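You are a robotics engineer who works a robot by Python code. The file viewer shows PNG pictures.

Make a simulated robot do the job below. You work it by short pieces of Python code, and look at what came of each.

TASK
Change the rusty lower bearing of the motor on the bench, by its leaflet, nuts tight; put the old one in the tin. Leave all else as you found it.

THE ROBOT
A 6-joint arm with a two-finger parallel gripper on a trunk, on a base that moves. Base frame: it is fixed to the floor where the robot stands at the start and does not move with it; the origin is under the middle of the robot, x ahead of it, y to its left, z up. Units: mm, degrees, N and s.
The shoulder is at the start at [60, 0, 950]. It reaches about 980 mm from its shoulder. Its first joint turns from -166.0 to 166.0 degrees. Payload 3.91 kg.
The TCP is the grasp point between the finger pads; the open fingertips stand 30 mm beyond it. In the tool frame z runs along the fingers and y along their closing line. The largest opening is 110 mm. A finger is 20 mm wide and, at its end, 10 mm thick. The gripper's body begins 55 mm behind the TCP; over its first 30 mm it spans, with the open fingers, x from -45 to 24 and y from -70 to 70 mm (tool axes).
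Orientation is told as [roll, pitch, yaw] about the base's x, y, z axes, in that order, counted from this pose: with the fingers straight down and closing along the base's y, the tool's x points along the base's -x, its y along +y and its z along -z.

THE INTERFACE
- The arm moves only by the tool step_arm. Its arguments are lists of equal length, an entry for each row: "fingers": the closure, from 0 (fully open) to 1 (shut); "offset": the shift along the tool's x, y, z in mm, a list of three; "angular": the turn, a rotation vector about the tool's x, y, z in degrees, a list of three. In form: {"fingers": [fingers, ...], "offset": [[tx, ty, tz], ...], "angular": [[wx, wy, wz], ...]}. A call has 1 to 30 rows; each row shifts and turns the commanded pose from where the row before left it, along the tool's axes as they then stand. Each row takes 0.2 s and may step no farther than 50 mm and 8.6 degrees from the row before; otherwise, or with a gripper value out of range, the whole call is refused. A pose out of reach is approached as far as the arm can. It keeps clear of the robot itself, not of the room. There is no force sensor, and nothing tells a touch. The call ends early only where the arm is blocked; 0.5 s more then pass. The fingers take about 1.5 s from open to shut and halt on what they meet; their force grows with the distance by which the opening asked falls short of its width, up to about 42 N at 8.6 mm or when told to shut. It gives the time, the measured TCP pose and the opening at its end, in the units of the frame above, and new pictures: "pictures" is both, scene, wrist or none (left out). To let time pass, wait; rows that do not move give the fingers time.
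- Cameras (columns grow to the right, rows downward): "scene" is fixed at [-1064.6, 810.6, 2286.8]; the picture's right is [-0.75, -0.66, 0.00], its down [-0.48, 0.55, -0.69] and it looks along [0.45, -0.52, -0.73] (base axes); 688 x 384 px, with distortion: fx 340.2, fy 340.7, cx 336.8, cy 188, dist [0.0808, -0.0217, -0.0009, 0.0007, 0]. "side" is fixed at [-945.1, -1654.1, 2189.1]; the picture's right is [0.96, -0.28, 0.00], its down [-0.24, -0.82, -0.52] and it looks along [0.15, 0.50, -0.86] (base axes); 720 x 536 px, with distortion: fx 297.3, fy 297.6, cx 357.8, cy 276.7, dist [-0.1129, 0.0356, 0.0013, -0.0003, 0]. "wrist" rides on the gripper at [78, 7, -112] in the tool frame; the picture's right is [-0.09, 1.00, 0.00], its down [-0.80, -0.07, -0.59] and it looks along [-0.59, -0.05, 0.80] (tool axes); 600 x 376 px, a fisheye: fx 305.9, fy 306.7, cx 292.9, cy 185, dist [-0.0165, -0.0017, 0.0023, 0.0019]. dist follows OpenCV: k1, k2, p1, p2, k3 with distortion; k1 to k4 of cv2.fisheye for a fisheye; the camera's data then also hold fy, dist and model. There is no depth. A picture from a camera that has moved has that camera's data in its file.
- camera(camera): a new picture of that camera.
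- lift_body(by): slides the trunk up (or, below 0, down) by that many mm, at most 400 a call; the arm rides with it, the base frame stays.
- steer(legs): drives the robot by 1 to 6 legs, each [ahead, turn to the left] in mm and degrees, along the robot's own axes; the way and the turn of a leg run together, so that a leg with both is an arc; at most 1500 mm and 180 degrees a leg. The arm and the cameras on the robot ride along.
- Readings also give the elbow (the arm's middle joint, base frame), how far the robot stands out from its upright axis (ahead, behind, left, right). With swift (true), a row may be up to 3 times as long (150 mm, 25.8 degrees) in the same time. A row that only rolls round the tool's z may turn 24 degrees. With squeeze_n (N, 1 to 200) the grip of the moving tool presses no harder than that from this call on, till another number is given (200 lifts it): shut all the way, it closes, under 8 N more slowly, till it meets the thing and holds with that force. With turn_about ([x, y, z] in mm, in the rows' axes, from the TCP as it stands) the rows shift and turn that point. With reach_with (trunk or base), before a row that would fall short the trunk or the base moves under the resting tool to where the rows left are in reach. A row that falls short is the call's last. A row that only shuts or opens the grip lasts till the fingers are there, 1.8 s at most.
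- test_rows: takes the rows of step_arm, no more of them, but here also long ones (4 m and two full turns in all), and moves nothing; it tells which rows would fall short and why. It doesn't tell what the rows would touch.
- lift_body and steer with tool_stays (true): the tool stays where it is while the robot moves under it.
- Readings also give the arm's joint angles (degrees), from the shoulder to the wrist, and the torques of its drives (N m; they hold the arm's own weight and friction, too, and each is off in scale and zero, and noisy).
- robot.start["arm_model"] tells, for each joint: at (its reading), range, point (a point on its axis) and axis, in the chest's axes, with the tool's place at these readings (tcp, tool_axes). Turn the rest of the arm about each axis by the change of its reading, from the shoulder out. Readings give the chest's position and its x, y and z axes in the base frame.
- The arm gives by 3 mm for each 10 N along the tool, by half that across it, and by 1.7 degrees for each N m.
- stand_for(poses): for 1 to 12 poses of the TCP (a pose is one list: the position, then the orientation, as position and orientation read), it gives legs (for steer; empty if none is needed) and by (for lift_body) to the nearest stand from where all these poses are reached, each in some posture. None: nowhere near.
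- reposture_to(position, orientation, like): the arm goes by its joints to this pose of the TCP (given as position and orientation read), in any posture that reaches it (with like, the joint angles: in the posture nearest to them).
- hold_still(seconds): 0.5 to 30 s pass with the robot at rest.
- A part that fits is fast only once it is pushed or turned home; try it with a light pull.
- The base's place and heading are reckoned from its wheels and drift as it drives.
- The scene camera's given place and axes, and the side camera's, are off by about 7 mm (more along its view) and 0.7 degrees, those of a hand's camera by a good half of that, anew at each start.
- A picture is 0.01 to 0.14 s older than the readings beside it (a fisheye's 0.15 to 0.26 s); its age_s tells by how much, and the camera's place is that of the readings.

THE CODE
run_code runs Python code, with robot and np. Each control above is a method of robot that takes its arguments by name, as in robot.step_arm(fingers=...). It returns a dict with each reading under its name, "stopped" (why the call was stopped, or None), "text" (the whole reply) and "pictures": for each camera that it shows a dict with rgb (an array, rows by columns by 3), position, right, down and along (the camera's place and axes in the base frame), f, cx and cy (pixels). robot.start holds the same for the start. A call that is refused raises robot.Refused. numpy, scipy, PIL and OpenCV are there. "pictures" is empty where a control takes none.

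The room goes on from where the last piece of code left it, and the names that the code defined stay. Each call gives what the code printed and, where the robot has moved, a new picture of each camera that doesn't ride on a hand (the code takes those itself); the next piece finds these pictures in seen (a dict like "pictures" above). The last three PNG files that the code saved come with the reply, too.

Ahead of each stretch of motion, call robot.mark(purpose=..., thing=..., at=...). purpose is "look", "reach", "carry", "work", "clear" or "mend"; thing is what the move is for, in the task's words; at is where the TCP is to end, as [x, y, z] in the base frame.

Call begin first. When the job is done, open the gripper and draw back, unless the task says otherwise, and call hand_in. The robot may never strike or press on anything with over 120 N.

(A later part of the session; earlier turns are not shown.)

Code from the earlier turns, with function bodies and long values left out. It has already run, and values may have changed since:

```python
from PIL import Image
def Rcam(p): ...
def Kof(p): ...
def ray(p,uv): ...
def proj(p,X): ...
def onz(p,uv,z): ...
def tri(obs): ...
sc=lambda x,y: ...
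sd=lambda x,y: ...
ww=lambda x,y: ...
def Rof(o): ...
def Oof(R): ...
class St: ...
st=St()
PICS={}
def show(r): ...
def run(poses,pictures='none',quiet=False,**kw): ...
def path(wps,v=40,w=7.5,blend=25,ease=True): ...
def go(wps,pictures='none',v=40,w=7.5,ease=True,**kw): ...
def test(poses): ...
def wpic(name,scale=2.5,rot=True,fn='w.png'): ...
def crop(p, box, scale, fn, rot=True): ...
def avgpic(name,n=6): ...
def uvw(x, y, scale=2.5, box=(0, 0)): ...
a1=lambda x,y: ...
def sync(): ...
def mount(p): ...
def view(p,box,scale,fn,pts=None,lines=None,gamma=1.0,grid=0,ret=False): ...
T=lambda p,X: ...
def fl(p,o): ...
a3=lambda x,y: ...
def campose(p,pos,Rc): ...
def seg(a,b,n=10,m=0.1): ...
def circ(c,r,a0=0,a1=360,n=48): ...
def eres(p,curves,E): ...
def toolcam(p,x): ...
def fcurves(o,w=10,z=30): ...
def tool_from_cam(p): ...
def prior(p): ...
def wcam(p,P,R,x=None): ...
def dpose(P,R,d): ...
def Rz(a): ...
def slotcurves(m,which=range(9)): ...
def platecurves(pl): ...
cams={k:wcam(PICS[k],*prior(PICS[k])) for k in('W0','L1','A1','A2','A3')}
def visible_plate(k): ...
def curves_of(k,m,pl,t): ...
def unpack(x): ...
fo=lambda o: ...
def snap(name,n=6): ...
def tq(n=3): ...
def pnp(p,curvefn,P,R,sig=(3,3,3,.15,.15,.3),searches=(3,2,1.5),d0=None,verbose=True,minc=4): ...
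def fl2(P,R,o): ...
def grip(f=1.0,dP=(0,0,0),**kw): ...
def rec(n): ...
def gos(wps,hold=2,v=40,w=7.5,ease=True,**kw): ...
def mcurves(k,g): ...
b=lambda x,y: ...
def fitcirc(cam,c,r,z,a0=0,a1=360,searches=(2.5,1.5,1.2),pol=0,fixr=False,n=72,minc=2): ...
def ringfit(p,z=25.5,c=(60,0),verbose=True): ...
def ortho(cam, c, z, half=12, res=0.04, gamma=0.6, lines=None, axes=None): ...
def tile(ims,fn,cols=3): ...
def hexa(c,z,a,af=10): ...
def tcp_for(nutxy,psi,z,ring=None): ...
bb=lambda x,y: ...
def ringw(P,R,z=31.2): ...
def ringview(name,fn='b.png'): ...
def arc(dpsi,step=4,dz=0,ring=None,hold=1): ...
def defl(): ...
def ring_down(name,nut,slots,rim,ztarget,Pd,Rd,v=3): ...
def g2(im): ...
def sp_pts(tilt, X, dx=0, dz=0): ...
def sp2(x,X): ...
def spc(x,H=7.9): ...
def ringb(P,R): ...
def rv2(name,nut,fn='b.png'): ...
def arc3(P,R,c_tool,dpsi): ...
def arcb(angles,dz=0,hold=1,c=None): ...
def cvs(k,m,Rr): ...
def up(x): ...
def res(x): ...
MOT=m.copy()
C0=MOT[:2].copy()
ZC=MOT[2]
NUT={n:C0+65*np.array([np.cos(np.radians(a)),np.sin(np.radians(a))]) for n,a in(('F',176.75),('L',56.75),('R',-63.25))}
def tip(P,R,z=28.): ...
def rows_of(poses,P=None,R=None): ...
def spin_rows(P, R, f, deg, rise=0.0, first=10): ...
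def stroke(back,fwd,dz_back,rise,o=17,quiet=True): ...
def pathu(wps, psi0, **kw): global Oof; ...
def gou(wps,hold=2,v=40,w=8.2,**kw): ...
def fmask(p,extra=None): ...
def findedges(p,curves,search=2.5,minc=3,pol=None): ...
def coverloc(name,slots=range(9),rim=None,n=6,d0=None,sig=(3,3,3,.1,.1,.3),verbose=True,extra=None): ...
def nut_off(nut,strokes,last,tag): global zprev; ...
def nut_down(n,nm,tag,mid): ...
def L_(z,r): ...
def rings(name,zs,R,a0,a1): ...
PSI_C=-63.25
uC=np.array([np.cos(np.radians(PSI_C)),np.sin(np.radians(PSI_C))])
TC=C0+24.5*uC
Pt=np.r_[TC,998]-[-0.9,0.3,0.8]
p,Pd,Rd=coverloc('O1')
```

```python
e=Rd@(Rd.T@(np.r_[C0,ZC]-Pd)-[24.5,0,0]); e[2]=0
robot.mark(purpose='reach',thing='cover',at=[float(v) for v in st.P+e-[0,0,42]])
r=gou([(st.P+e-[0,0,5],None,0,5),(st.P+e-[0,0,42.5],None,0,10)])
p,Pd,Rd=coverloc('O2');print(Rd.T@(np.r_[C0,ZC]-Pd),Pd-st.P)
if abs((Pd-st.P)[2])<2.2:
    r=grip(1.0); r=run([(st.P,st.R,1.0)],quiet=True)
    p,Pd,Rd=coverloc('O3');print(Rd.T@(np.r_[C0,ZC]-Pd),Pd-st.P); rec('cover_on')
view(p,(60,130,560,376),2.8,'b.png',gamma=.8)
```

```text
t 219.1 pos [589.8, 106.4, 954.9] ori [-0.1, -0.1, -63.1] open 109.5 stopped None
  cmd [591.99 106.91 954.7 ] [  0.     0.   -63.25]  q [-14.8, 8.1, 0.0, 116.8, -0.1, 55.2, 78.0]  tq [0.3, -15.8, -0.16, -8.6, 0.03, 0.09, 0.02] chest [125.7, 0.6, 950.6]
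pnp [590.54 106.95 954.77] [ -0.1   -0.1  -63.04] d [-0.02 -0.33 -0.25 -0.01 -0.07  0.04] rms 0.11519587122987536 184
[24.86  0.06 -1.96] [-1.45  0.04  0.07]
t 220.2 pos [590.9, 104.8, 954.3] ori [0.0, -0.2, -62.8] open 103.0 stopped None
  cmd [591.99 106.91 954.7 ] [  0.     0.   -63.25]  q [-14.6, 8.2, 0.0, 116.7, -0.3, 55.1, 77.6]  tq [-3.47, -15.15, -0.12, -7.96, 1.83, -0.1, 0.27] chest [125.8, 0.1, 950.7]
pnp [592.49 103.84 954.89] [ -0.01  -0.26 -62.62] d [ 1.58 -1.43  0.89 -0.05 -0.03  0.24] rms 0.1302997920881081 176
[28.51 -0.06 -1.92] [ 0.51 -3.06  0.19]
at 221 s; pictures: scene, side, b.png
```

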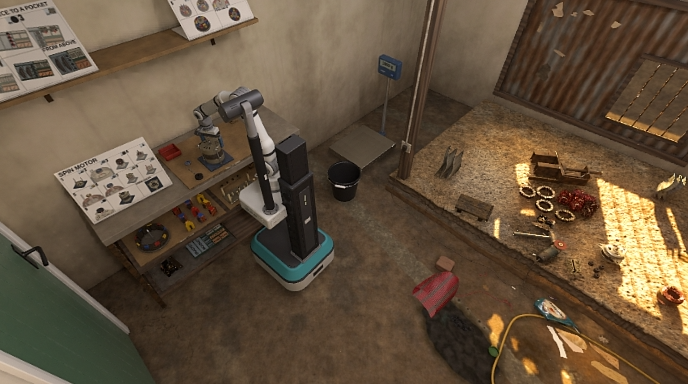

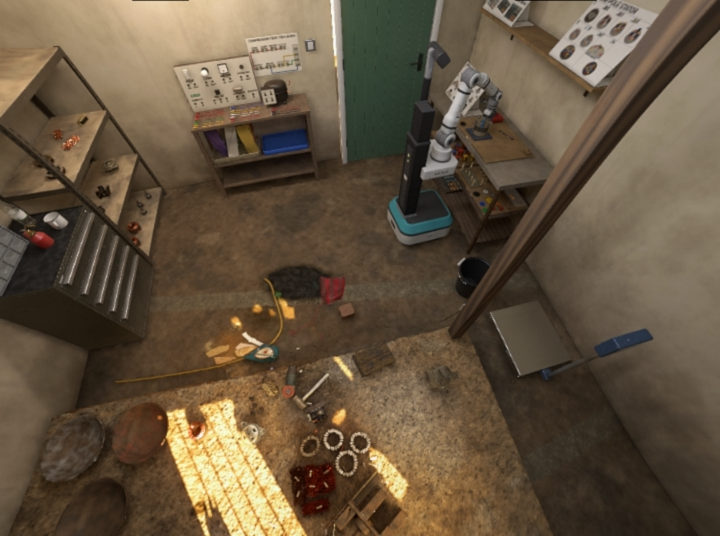

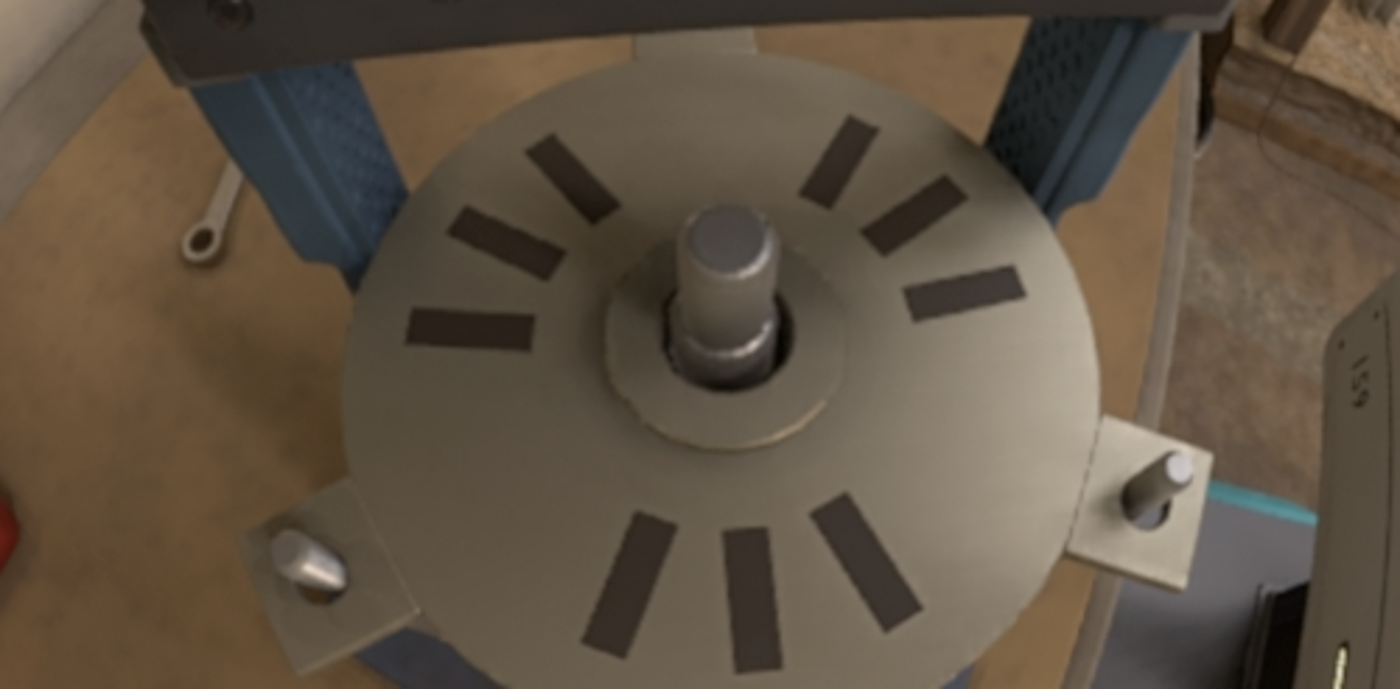

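```python
r=robot.hold_still(seconds=1.5);st.last=r;show(r)
p,Pd,Rd=coverloc('O4',d0=[1.5,-1.4,.9,0,0,0]);print(Rd.T@(np.r_[C0,ZC]-Pd),Pd-st.P)
```

```text
t 222.0 pos [590.9, 104.8, 954.3] ori [0.0, -0.2, -62.8] open 103.0 stopped None
  cmd [591.99 106.91 954.7 ] [  0.     0.   -63.25]  q [-14.6, 8.2, 0.0, 116.7, -0.3, 55.1, 77.7]  tq [-3.01, -14.87, -0.22, -8.5, 1.8, 0.0, 0.25] chest [125.8, 0.1, 950.6]
pnp [592.49 103.84 954.9 ] [ -0.    -0.27 -62.62] d [ 1.59 -1.42  0.89 -0.04 -0.04  0.24] rms 0.12566517648154651 176
[28.51 -0.07 -1.92] [ 0.51 -3.07  0.2 ]
at 222 s; pictures: scene, side
```

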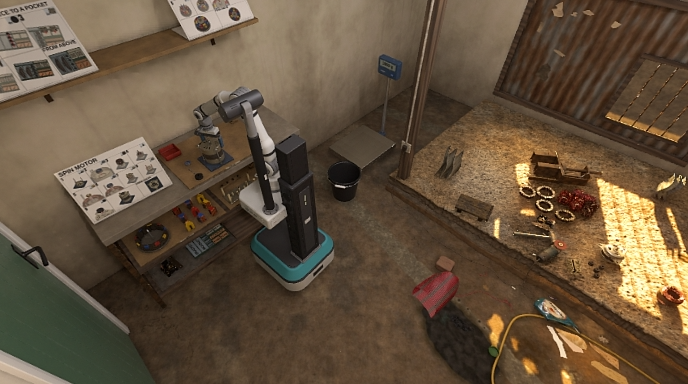

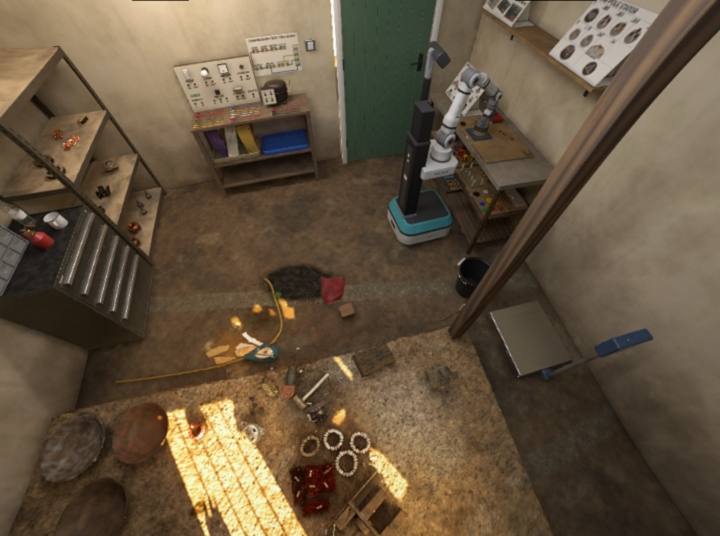

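```python
robot.mark(purpose='work',thing='cover',at=[float(v) for v in st.P+np.r_[3.6*uC,1]])
r=gou([(st.P+np.r_[3.6*uC,0.5],None,1,2)])
p,Pd,Rd=coverloc('O5');print(Rd.T@(np.r_[C0,ZC]-Pd),Pd-st.P)
view(p,(60,130,560,376),2.8,'b.png',gamma=.8)
```

```text
t 223.7 pos [592.8, 101.9, 954.7] ori [-0.1, -0.1, -62.8] open 99.9 stopped None
  cmd [593.61 103.69 955.2 ] [  0.     0.   -63.25]  q [-14.1, 8.3, 0.0, 116.6, -0.2, 55.2, 77.0]  tq [-3.08, -16.26, -0.29, -8.71, 1.82, 0.02, 0.2] chest [125.9, 0.1, 950.6]
pnp [594.64 100.52 954.78] [ -0.05  -0.13 -62.4 ] d [ 1.52 -1.45  0.13 -0.02 -0.06  0.48] rms 0.12256925756454884 171
[32.45 -0.32 -1.97] [ 1.04 -3.17 -0.42]
at 224 s; pictures: scene, side, b.png
```

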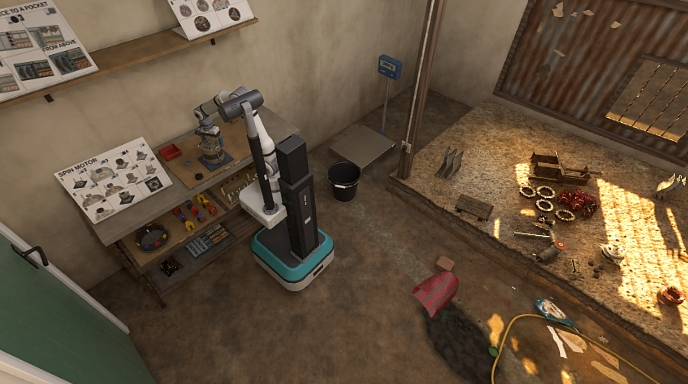

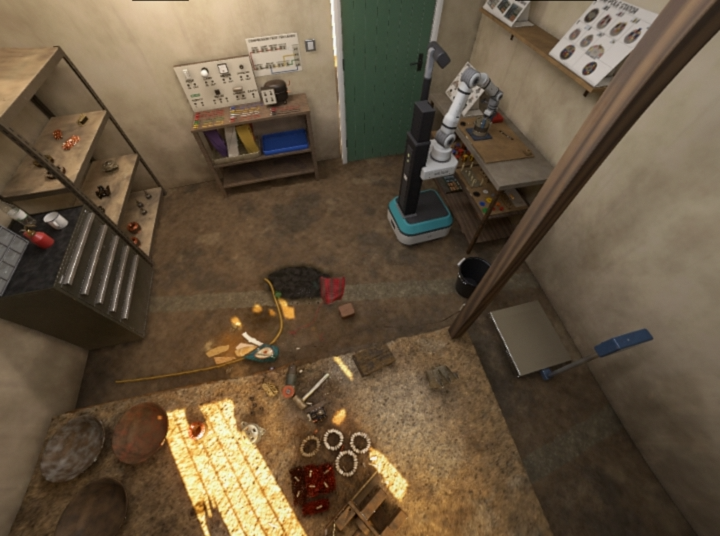

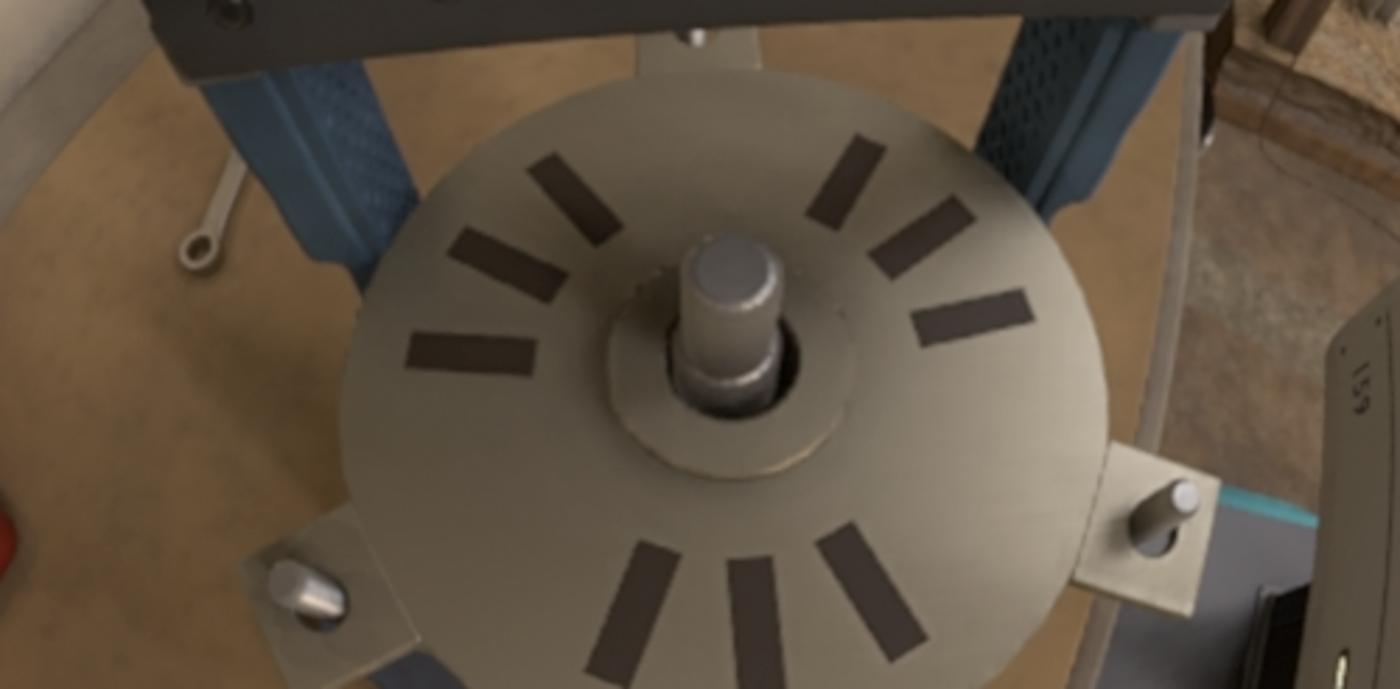

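```python
robot.mark(purpose='mend',thing='cover',at=[float(v) for v in st.P-np.r_[13*uC,0]])
r=grip(0.0,quiet=True)
r=gou([(st.P-np.r_[12.6*uC,0.3],None,0,5)])
p,Pd,Rd=coverloc('O6',d0=[1,-1,0,0,0,0]);print(Rd.T@(np.r_[C0,ZC]-Pd),Pd-st.P)
view(p,(60,130,560,376),2.8,'b.png',gamma=.8)
```

```text
t 225.6 pos [585.8, 115.7, 954.8] ori [0.1, -0.1, -63.4] open 110.0 stopped None
  cmd [587.94 114.94 954.9 ] [  0.     0.   -63.25]  q [-16.0, 7.9, 0.0, 117.0, -0.2, 55.1, 79.5]  tq [-0.6, -14.85, -0.25, -8.08, 0.51, 0.28, 0.05] chest [125.8, 0.5, 950.6]
pnp [587.95 113.66 955.16] [  0.03  -0.15 -62.87] d [ 1.61 -1.58  0.29 -0.04 -0.04  0.47] rms 0.12158159155183759 186
[17.7  -0.62 -1.57] [ 0.01 -1.28  0.26]
at 226 s; pictures: scene, side, b.png
```

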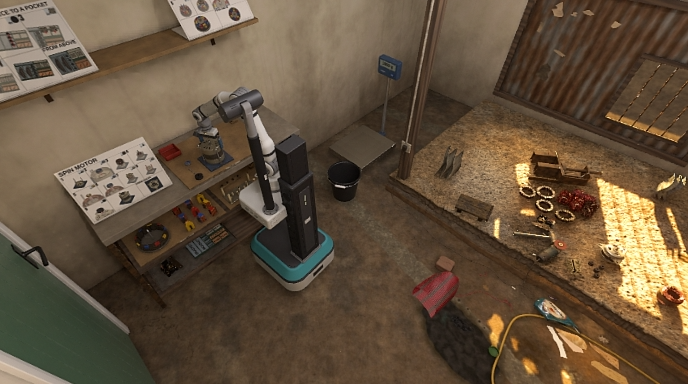

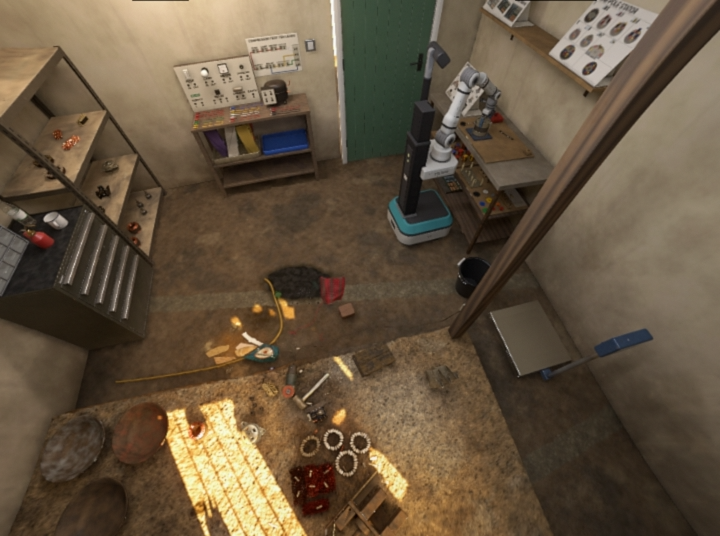

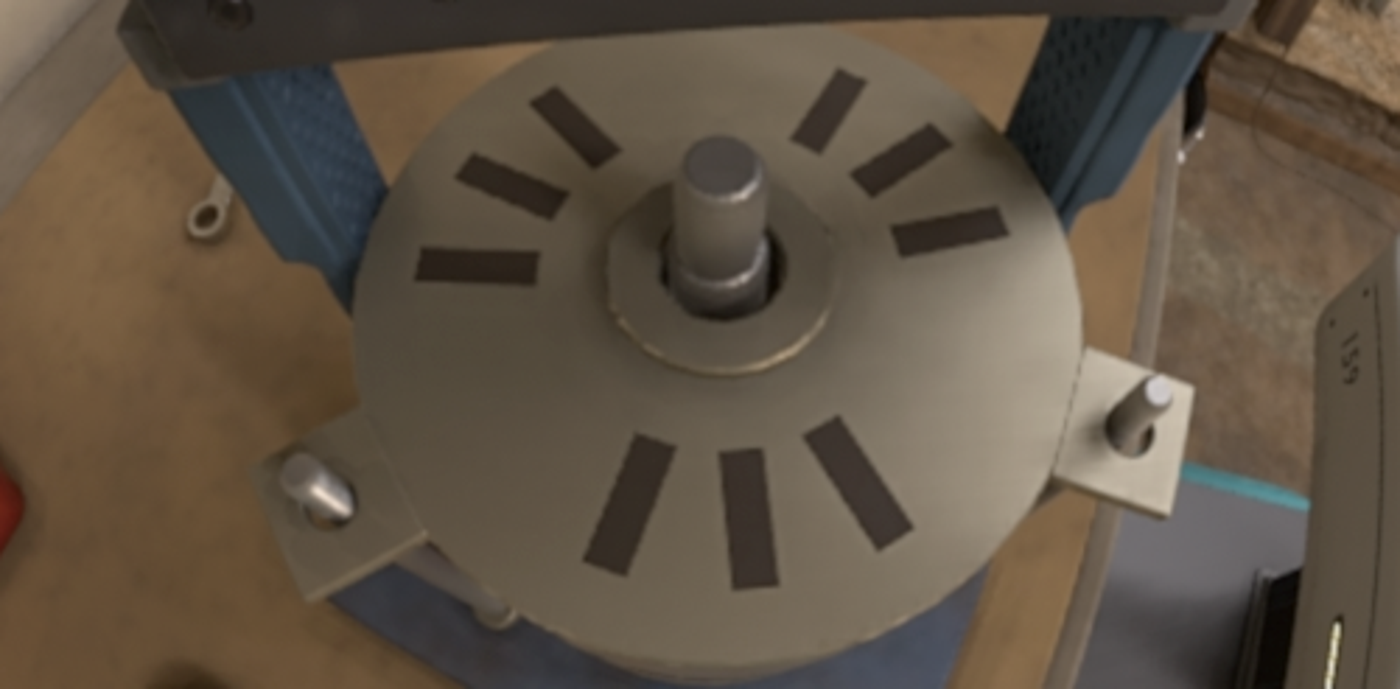

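```python
r=grip(1.0)
p,Pd,Rd=coverloc('O7',d0=[1.5,-1.5,0,0,0,0]);print(Rd.T@(np.r_[C0,ZC]-Pd),Pd-st.P)
robot.mark(purpose='work',thing='cover',at=[float(v) for v in st.P+[1.2,-1.3,4]])
r=gou([(st.P+[1.3,-1.4,0.3],None,1,2),(st.P+[1.3,-1.4,4],None,1,2)])
p,Pd,Rd=coverloc('O8',d0=[0,0,-3,0,0,0],sig=(5,5,5,1,1,1));print(Rd.T@(np.r_[C0,ZC]-Pd),Pd-st.P)
view(p,(60,130,560,376),2.8,'b.png',gamma=.8)
```

```text
t 226.4 pos [585.8, 115.7, 954.8] ori [0.0, -0.1, -63.4] open 109.8 stopped None
  cmd [587.94 114.94 954.9 ] [  0.     0.   -63.25]  q [-16.0, 7.9, 0.0, 117.0, -0.2, 55.1, 79.5]  tq [0.33, -14.82, -0.03, -8.55, 0.12, 0.0, 0.04] chest [125.7, 0.6, 950.6]
pnp [587.76 113.95 955.11] [  0.    -0.15 -63.01] d [ 1.4  -1.29  0.24 -0.03 -0.06  0.36] rms 0.13365788830369904 186
[17.36 -0.63 -1.62] [-0.18 -0.99  0.21]
t 227.9 pos [587.4, 113.1, 957.1] ori [0.0, -0.2, -63.3] open 109.5 stopped None
  cmd [589.24 113.54 958.9 ] [  0.     0.   -63.25]  q [-15.9, 7.8, 0.0, 116.7, -0.4, 55.5, 79.4]  tq [0.14, -17.6, -0.23, -10.34, 0.14, 0.02, 0.03] chest [126.0, 0.7, 950.6]
pnp [587.75 113.29 955.12] [  0.1   -0.29 -63.59] d [ 0.09 -0.19 -1.42  0.05 -0.22 -0.26] rms 0.1226512368136692 185
[17.94 -0.5  -1.66] [-1.48 -0.25 -3.78]
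at 228 s; pictures: scene, side, b.png
```

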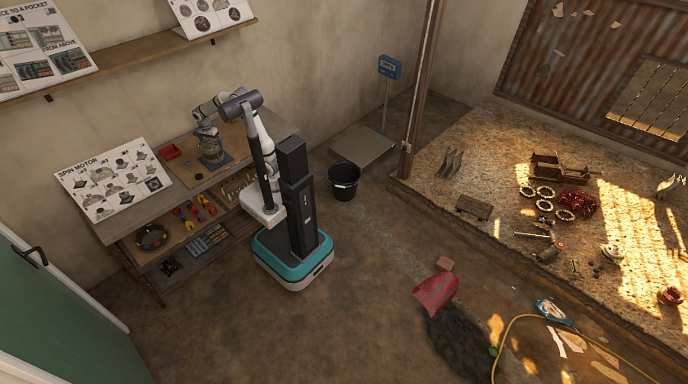

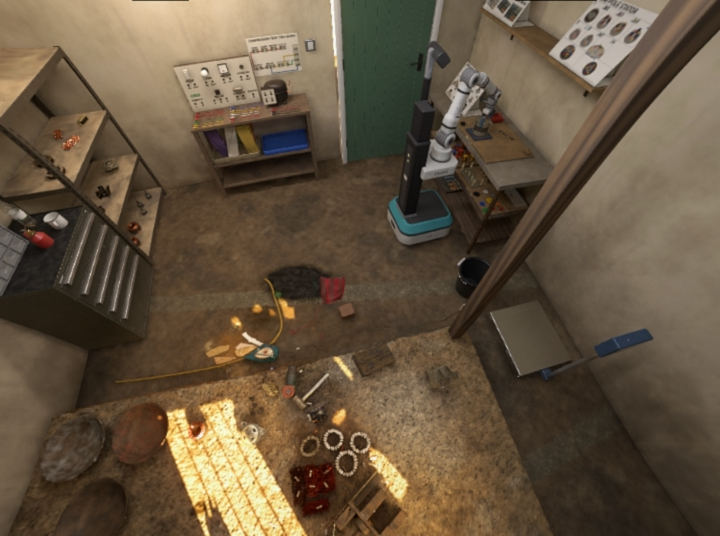

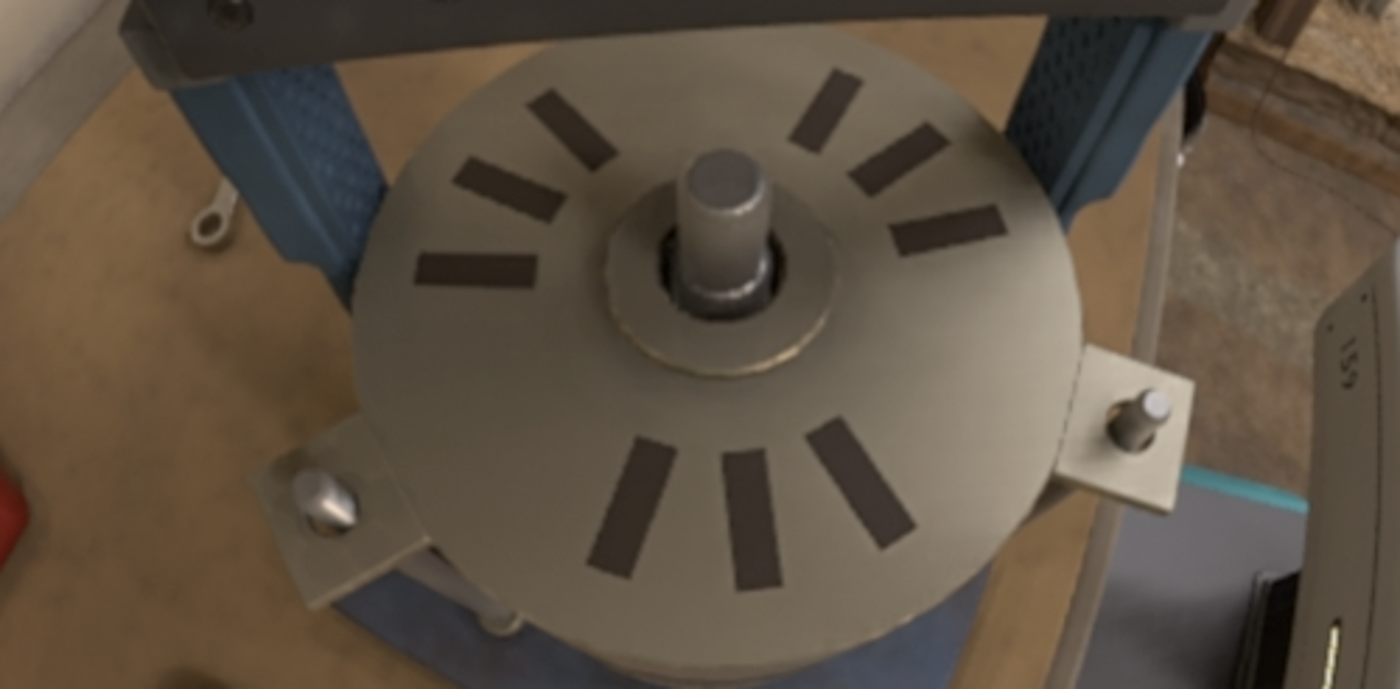

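```python
def inhand_cover(name,guess):
    p=snap(name,6);p['mask']=fmask(p)
    Pd,Rd=pnp(p,slotcurves(MOT),*guess,sig=(5,5,5,2,2,2),verbose=False)
    print('cover in hand',Rd.T@(np.r_[C0,ZC]-Pd),Oof(Rd),'open',p['opening']); return p,Pd,Rd
rec('cover_lift0')
r=gou([(st.P+[0,0,9],None,1,4)],hold=4)
p,Pc,Rc=inhand_cover('O9',(Pd,Rd))
view(p,(60,130,560,376),2.8,'b.png',gamma=.8)
```

```text
t 229.6 pos [588.0, 113.9, 968.5] ori [0.1, -0.3, -63.5] open 109.5 stopped None
  cmd [589.24 113.54 967.9 ] [  0.     0.   -63.25]  q [-15.9, 7.1, 0.0, 115.7, -0.3, 57.1, 79.5]  tq [-0.34, -17.4, -0.08, -10.68, 0.16, -0.17, 0.04] chest [125.9, 0.6, 950.6]
cover in hand [17.95 -0.51 -1.65] [  0.09  -0.27 -63.6 ] open 109.5
at 230 s; pictures: scene, side, b.png
```

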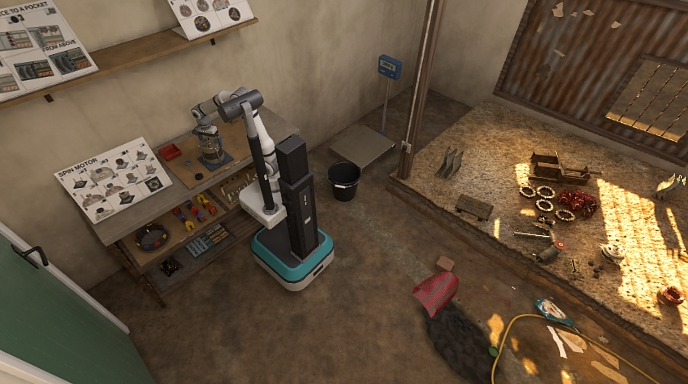

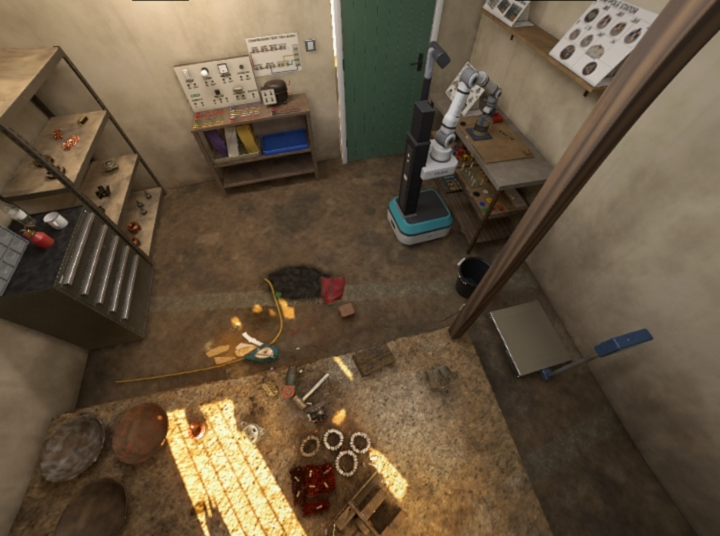

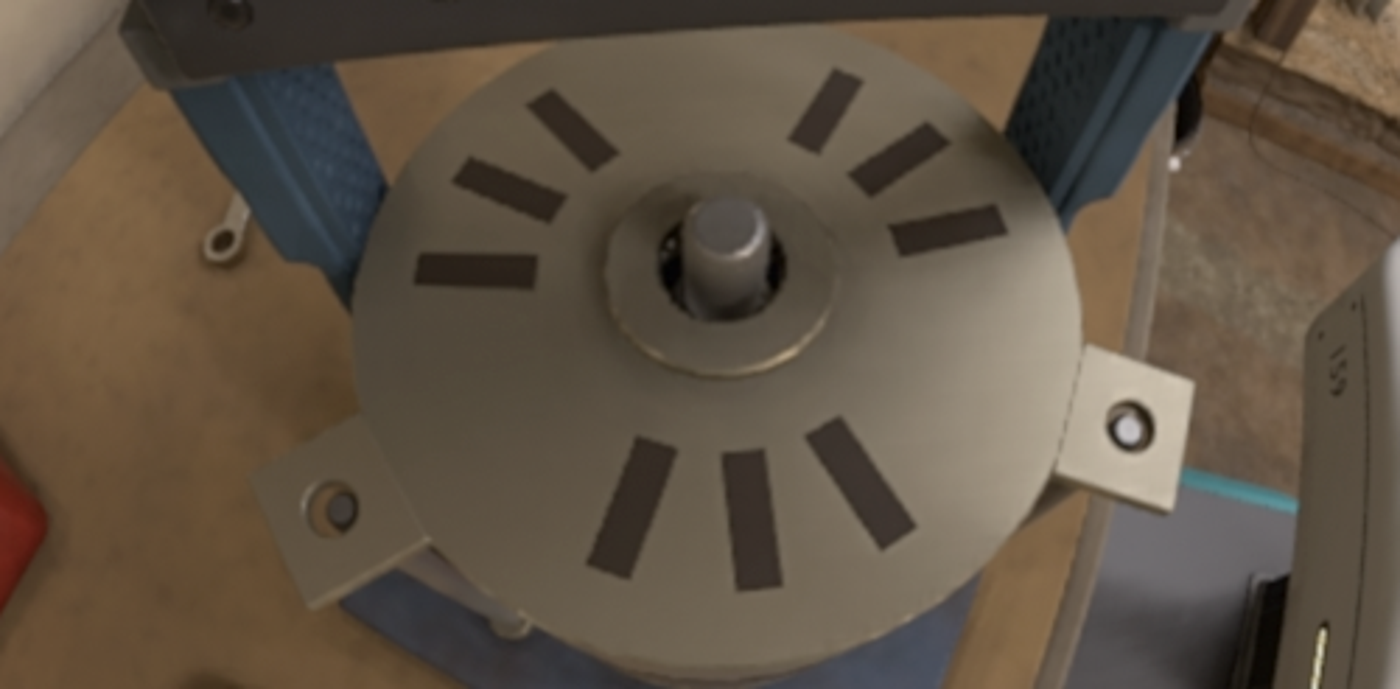

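```python
rec('cover_off_studs')
CS=np.r_[np.array([552.,-118])+18*uC+[1.3,-0.3],868.0]
robot.mark(purpose='carry',thing='cover',at=CS.tolist())
r=gou([(st.P+[0,0,25],None,1,8),(st.P+[0,0,68],None,1,14)],hold=2)
p,Pc,Rc=inhand_cover('O10',(Pc,Rc))
s=robot.camera(camera='scene')['pictures']['scene'];d=robot.camera(camera='side')['pictures']['side']
tile([Image.fromarray(s['rgb'][105:175,175:245]).resize((700,700),Image.BICUBIC),Image.fromarray(d['rgb'][85:145,455:515]).resize((700,700),Image.BICUBIC)],'a.png')
view(p,(60,130,560,376),2.8,'b.png',gamma=.8)
```

```text
t 231.7 pos [588.5, 113.5, 1035.9] ori [-0.3, 0.1, -63.2] open 109.2 stopped None
  cmd [ 589.24  113.54 1035.9 ] [  0.     0.   -63.25]  q [-15.7, 3.6, 0.0, 108.7, 0.0, 67.8, 79.0]  tq [0.14, -15.88, -0.24, -10.71, 0.12, -0.02, 0.06] chest [126.0, 0.7, 950.6]
cover in hand [17.99 -0.49 -1.7 ] [  0.09  -0.3  -63.63] open 109.2
at 232 s; pictures: scene, side, a.png, b.png
```

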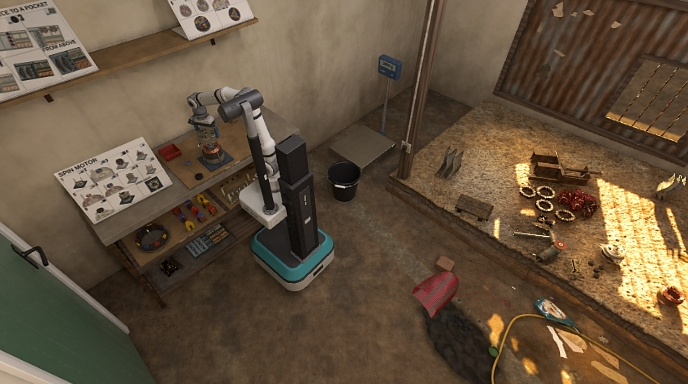

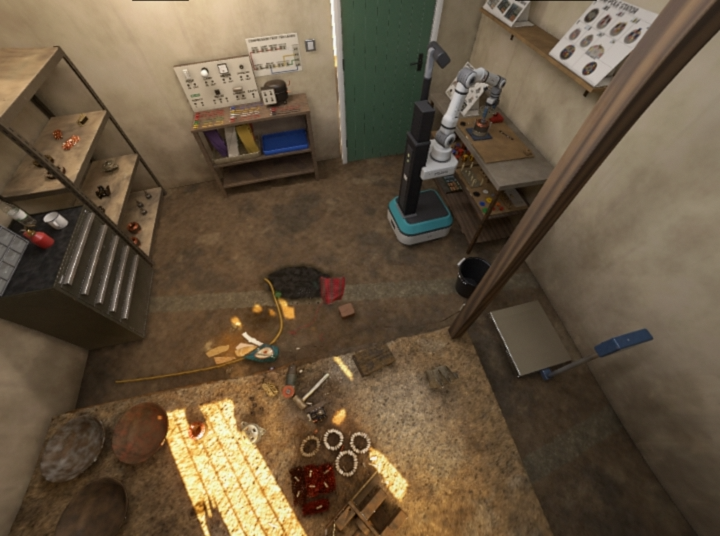

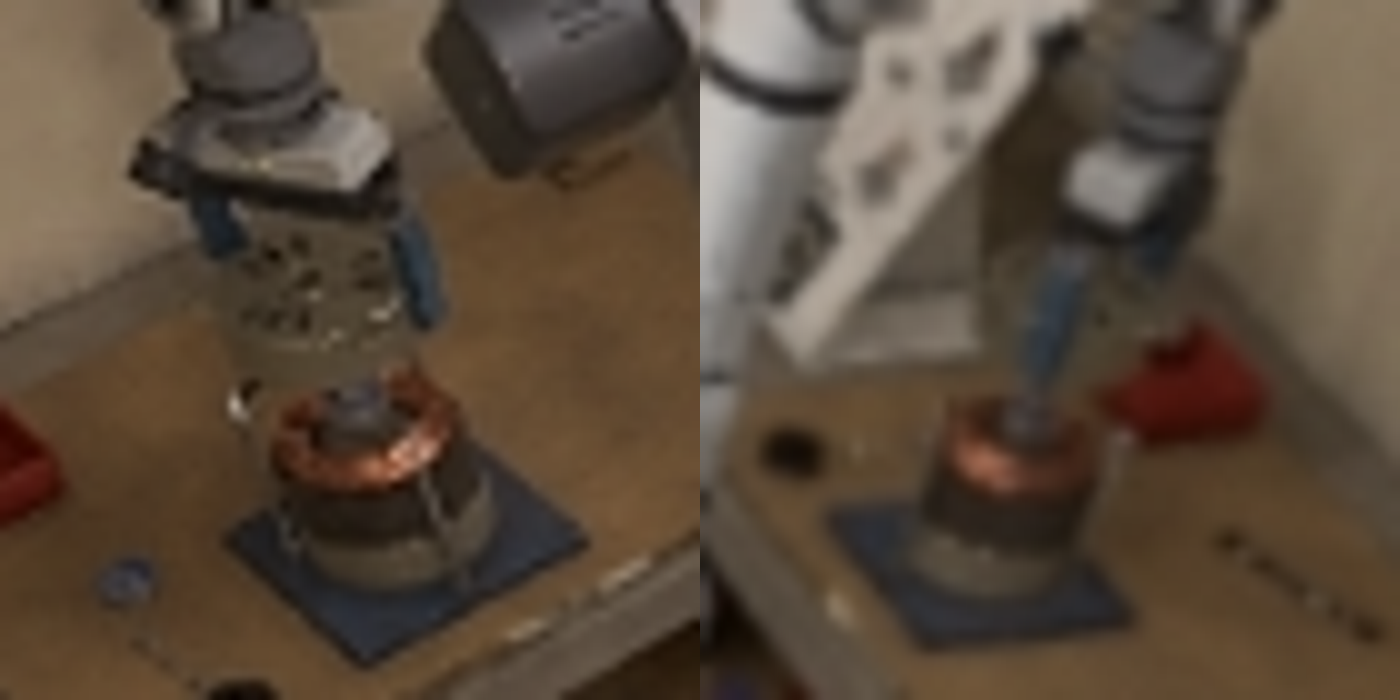

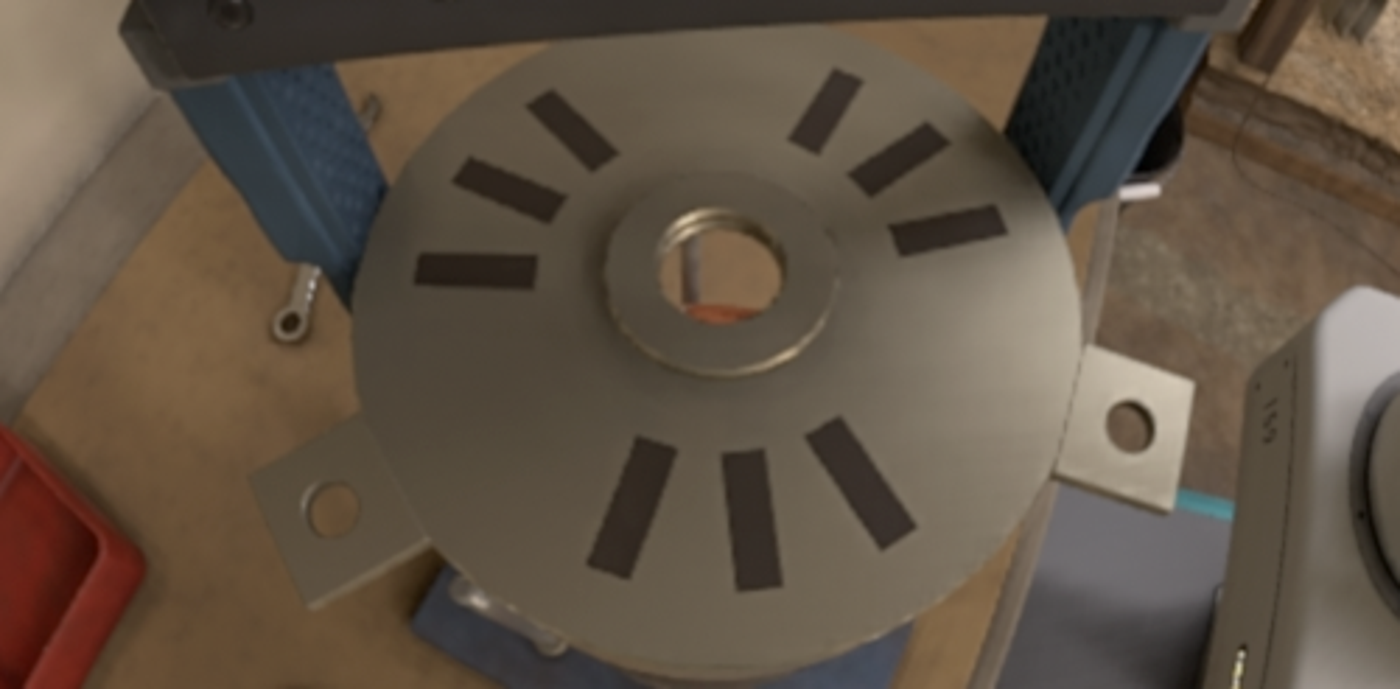

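```python
r=gou([([570,-40,1030],None,1,28),([CS[0],CS[1],960],None,1,28),(CS+[0,0,14],None,1,22),(CS+[0,0,-1.5],None,1,5)],hold=2)
p,Pc,Rc=inhand_cover('O11',(Pc,Rc))
```

```text
t 235.8 pos [560.9, -132.9, 867.3] ori [0.0, 0.0, -63.2] open 109.3 stopped None
  cmd [ 561.4  -134.37  866.5 ] [  0.     0.   -63.25]  q [19.6, 13.6, 0.0, 126.1, 0.0, 40.3, 43.7]  tq [0.44, -17.38, -0.15, -8.15, 0.08, 0.26, 0.04] chest [125.9, 0.6, 950.7]
cover in hand [18.3  -0.45 -1.59] [  0.15  -0.19 -63.97] open 109.3
at 236 s; pictures: scene, side
```

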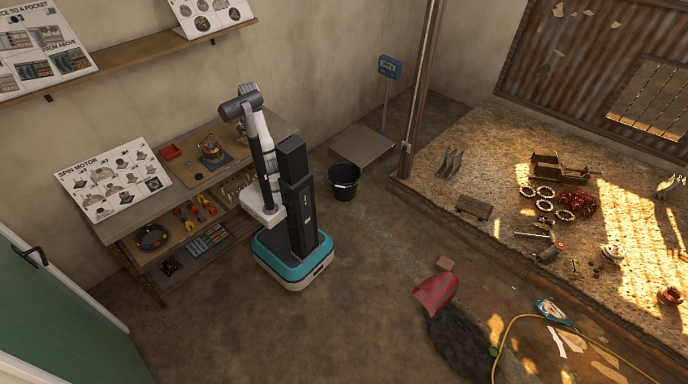

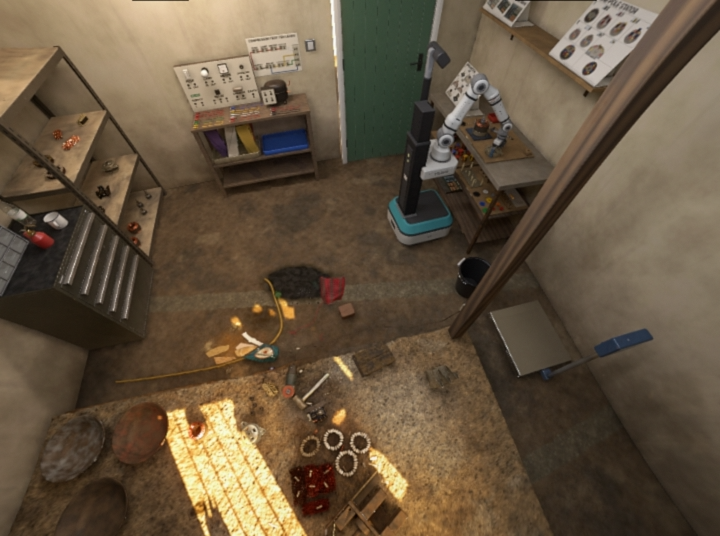

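```python
r=gou([(st.P+[0,0,-1.5],None,1,2)],hold=1)
if r['position'][2]-st.P[2]>1.2 or r['joint torques'][3]>-7.6:
    rec('cover_down')
    robot.mark(purpose='clear',thing='cover',at=[float(v) for v in st.P+np.r_[8*uC,50]])
    r=run([(st.P+[0,0,0.8],st.R,0.0)]*3)
    p,Pc,Rc=inhand_cover('O12',(Pc,Rc)); rec('cover_rel')
```

```text
t 236.5 pos [560.2, -135.9, 866.4] ori [0.0, 0.1, -63.2] open 109.2 stopped None
  cmd [ 561.4  -134.37  865.  ] [  0.     0.   -63.25]  q [19.8, 13.6, 0.0, 126.1, 0.1, 40.4, 43.4]  tq [0.3, -16.58, -0.07, -6.66, 0.05, 0.1, 0.14] chest [125.7, 0.6, 950.7]
t 237.3 pos [559.8, -134.5, 865.5] ori [0.0, 0.1, -63.2] open 109.8 stopped None
  cmd [ 561.4  -134.37  865.8 ] [  0.     0.   -63.25]  q [19.8, 13.8, 0.0, 126.1, 0.1, 40.2, 43.4]  tq [0.41, -16.46, 0.05, -6.99, 0.09, 0.03, 0.01] chest [125.7, 0.6, 950.6]
cover in hand [18.67 -0.53 -2.99] [  0.04   0.04 -64.29] open 109.8
at 237 s; pictures: scene, side
```

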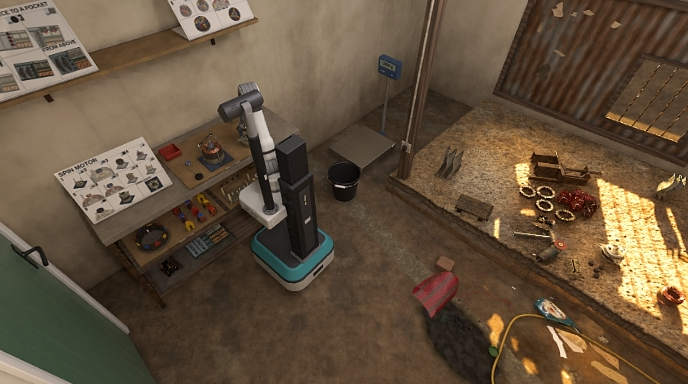

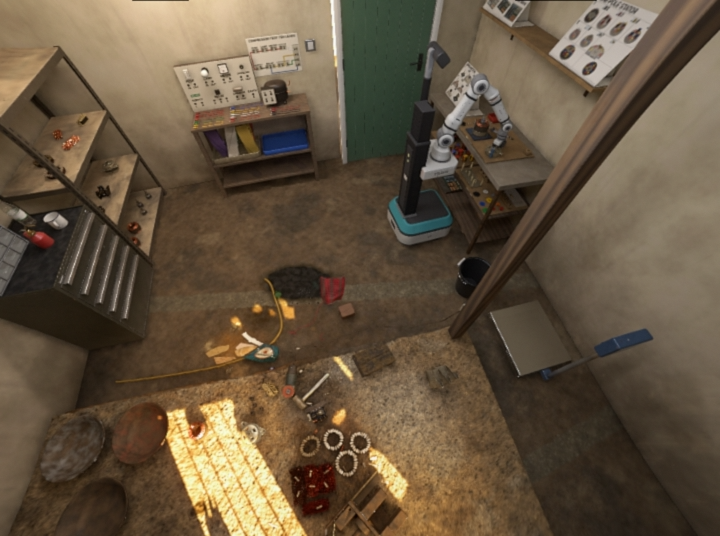

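```python
P0=st.P.copy()
ps=[(P0+np.r_[4*uC,0],st.R,0.),(P0+np.r_[8*uC,1],st.R,0.)]
run(ps,quiet=True) if False else None
robot.mark(purpose='clear',thing='cover',at=[float(v) for v in P0+np.r_[9*uC,50]])
r=gou([(P0+np.r_[9*uC,1],None,0,6),(P0+np.r_[10*uC,50],None,0,20),([568,-90,1000],[0,0,-45],fo(90)),([574,30,1025],[0,0,0],fo(70))])
p=snap('P1',10);P,R=prior(p);cams['P1']=wcam(p,P,R)
view(p,(0,130,600,376),2.5,'a.png',gamma=.8)
view(p,(70,170,270,340),6.5,'b.png',gamma=.7)
```

```text
t 241.2 pos [571.7, 29.5, 1026.3] ori [0.0, 0.0, 0.2] open 70.4 stopped None
  cmd [ 574.   30. 1025.] [0. 0. 0.]  q [-4.3, -0.1, 0.0, 114.6, 0.1, 65.6, 4.1]  tq [0.28, -12.17, -0.07, -9.15, 0.05, 0.05, 0.06] chest [125.7, 0.6, 950.6]
at 241 s; pictures: scene, side, a.png, b.png
```

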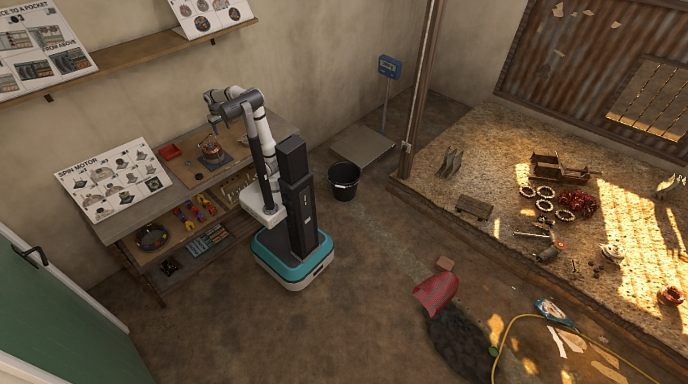

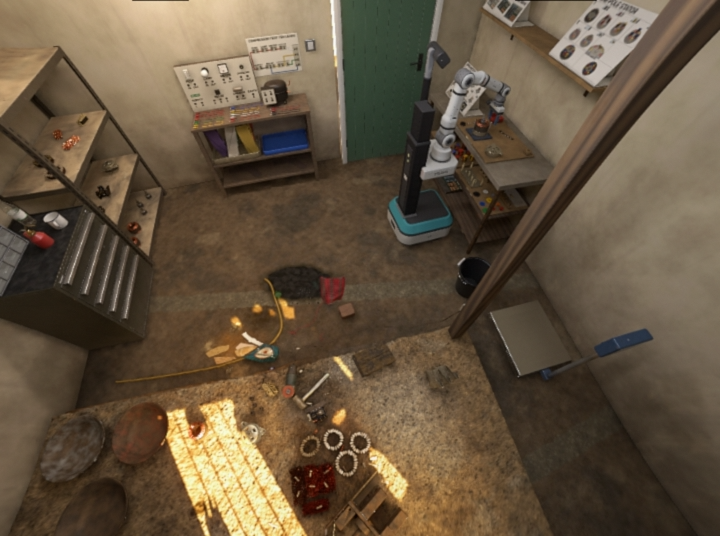

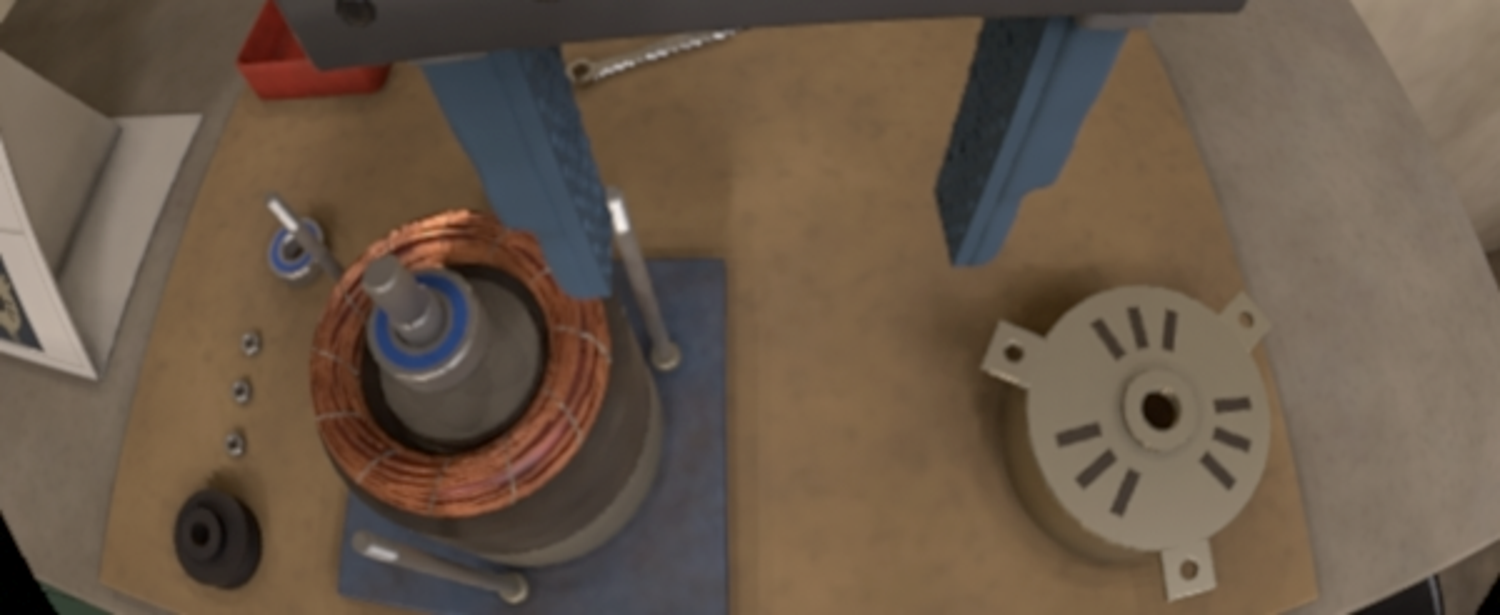

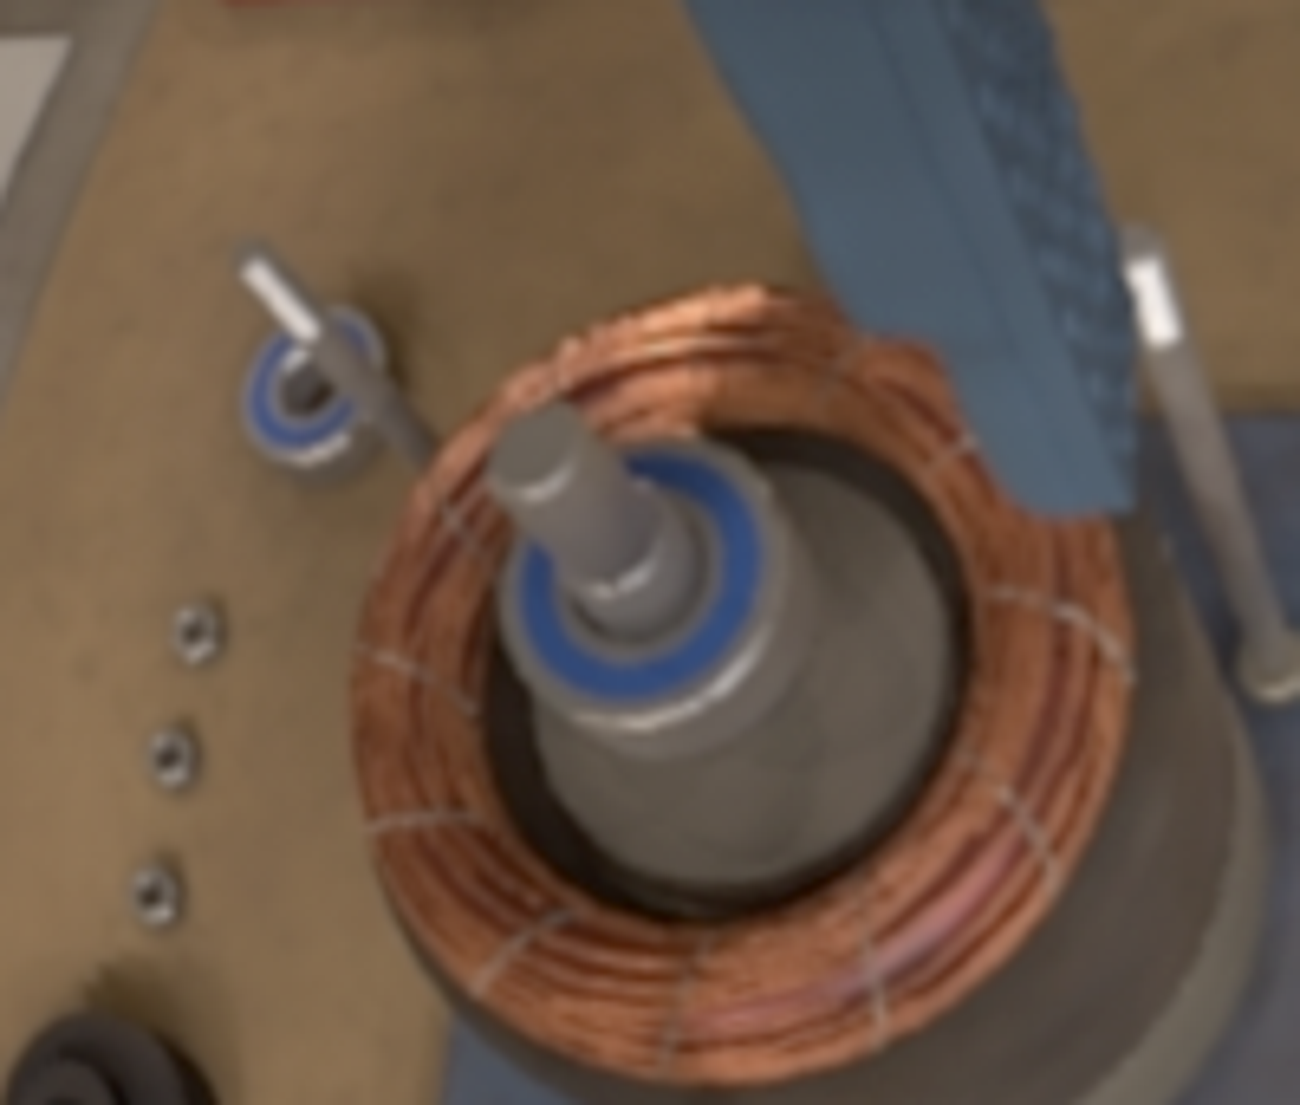

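```python
c=cams['P1'];p=PICS['P1']
L=[circ([*C0,979.3],4.3),circ([*C0,951.5],16),circ([*C0,951.5],13.5),circ([*C0,941.5],16,170,290),circ([*C0,918],27),circ([*C0,919.5],55.3,170,300)]+[circ([*NUT[n],967.7],2.1) for n in NUT]+[circ([*NUT[n],847],5) for n in NUT]
pt=platecurves([*C0,842,-3.1,80,80])
view(c,(70,170,300,376),6,'b.png',gamma=.7,lines=L+pt)
```

```text
at 241 s; pictures: b.png
```

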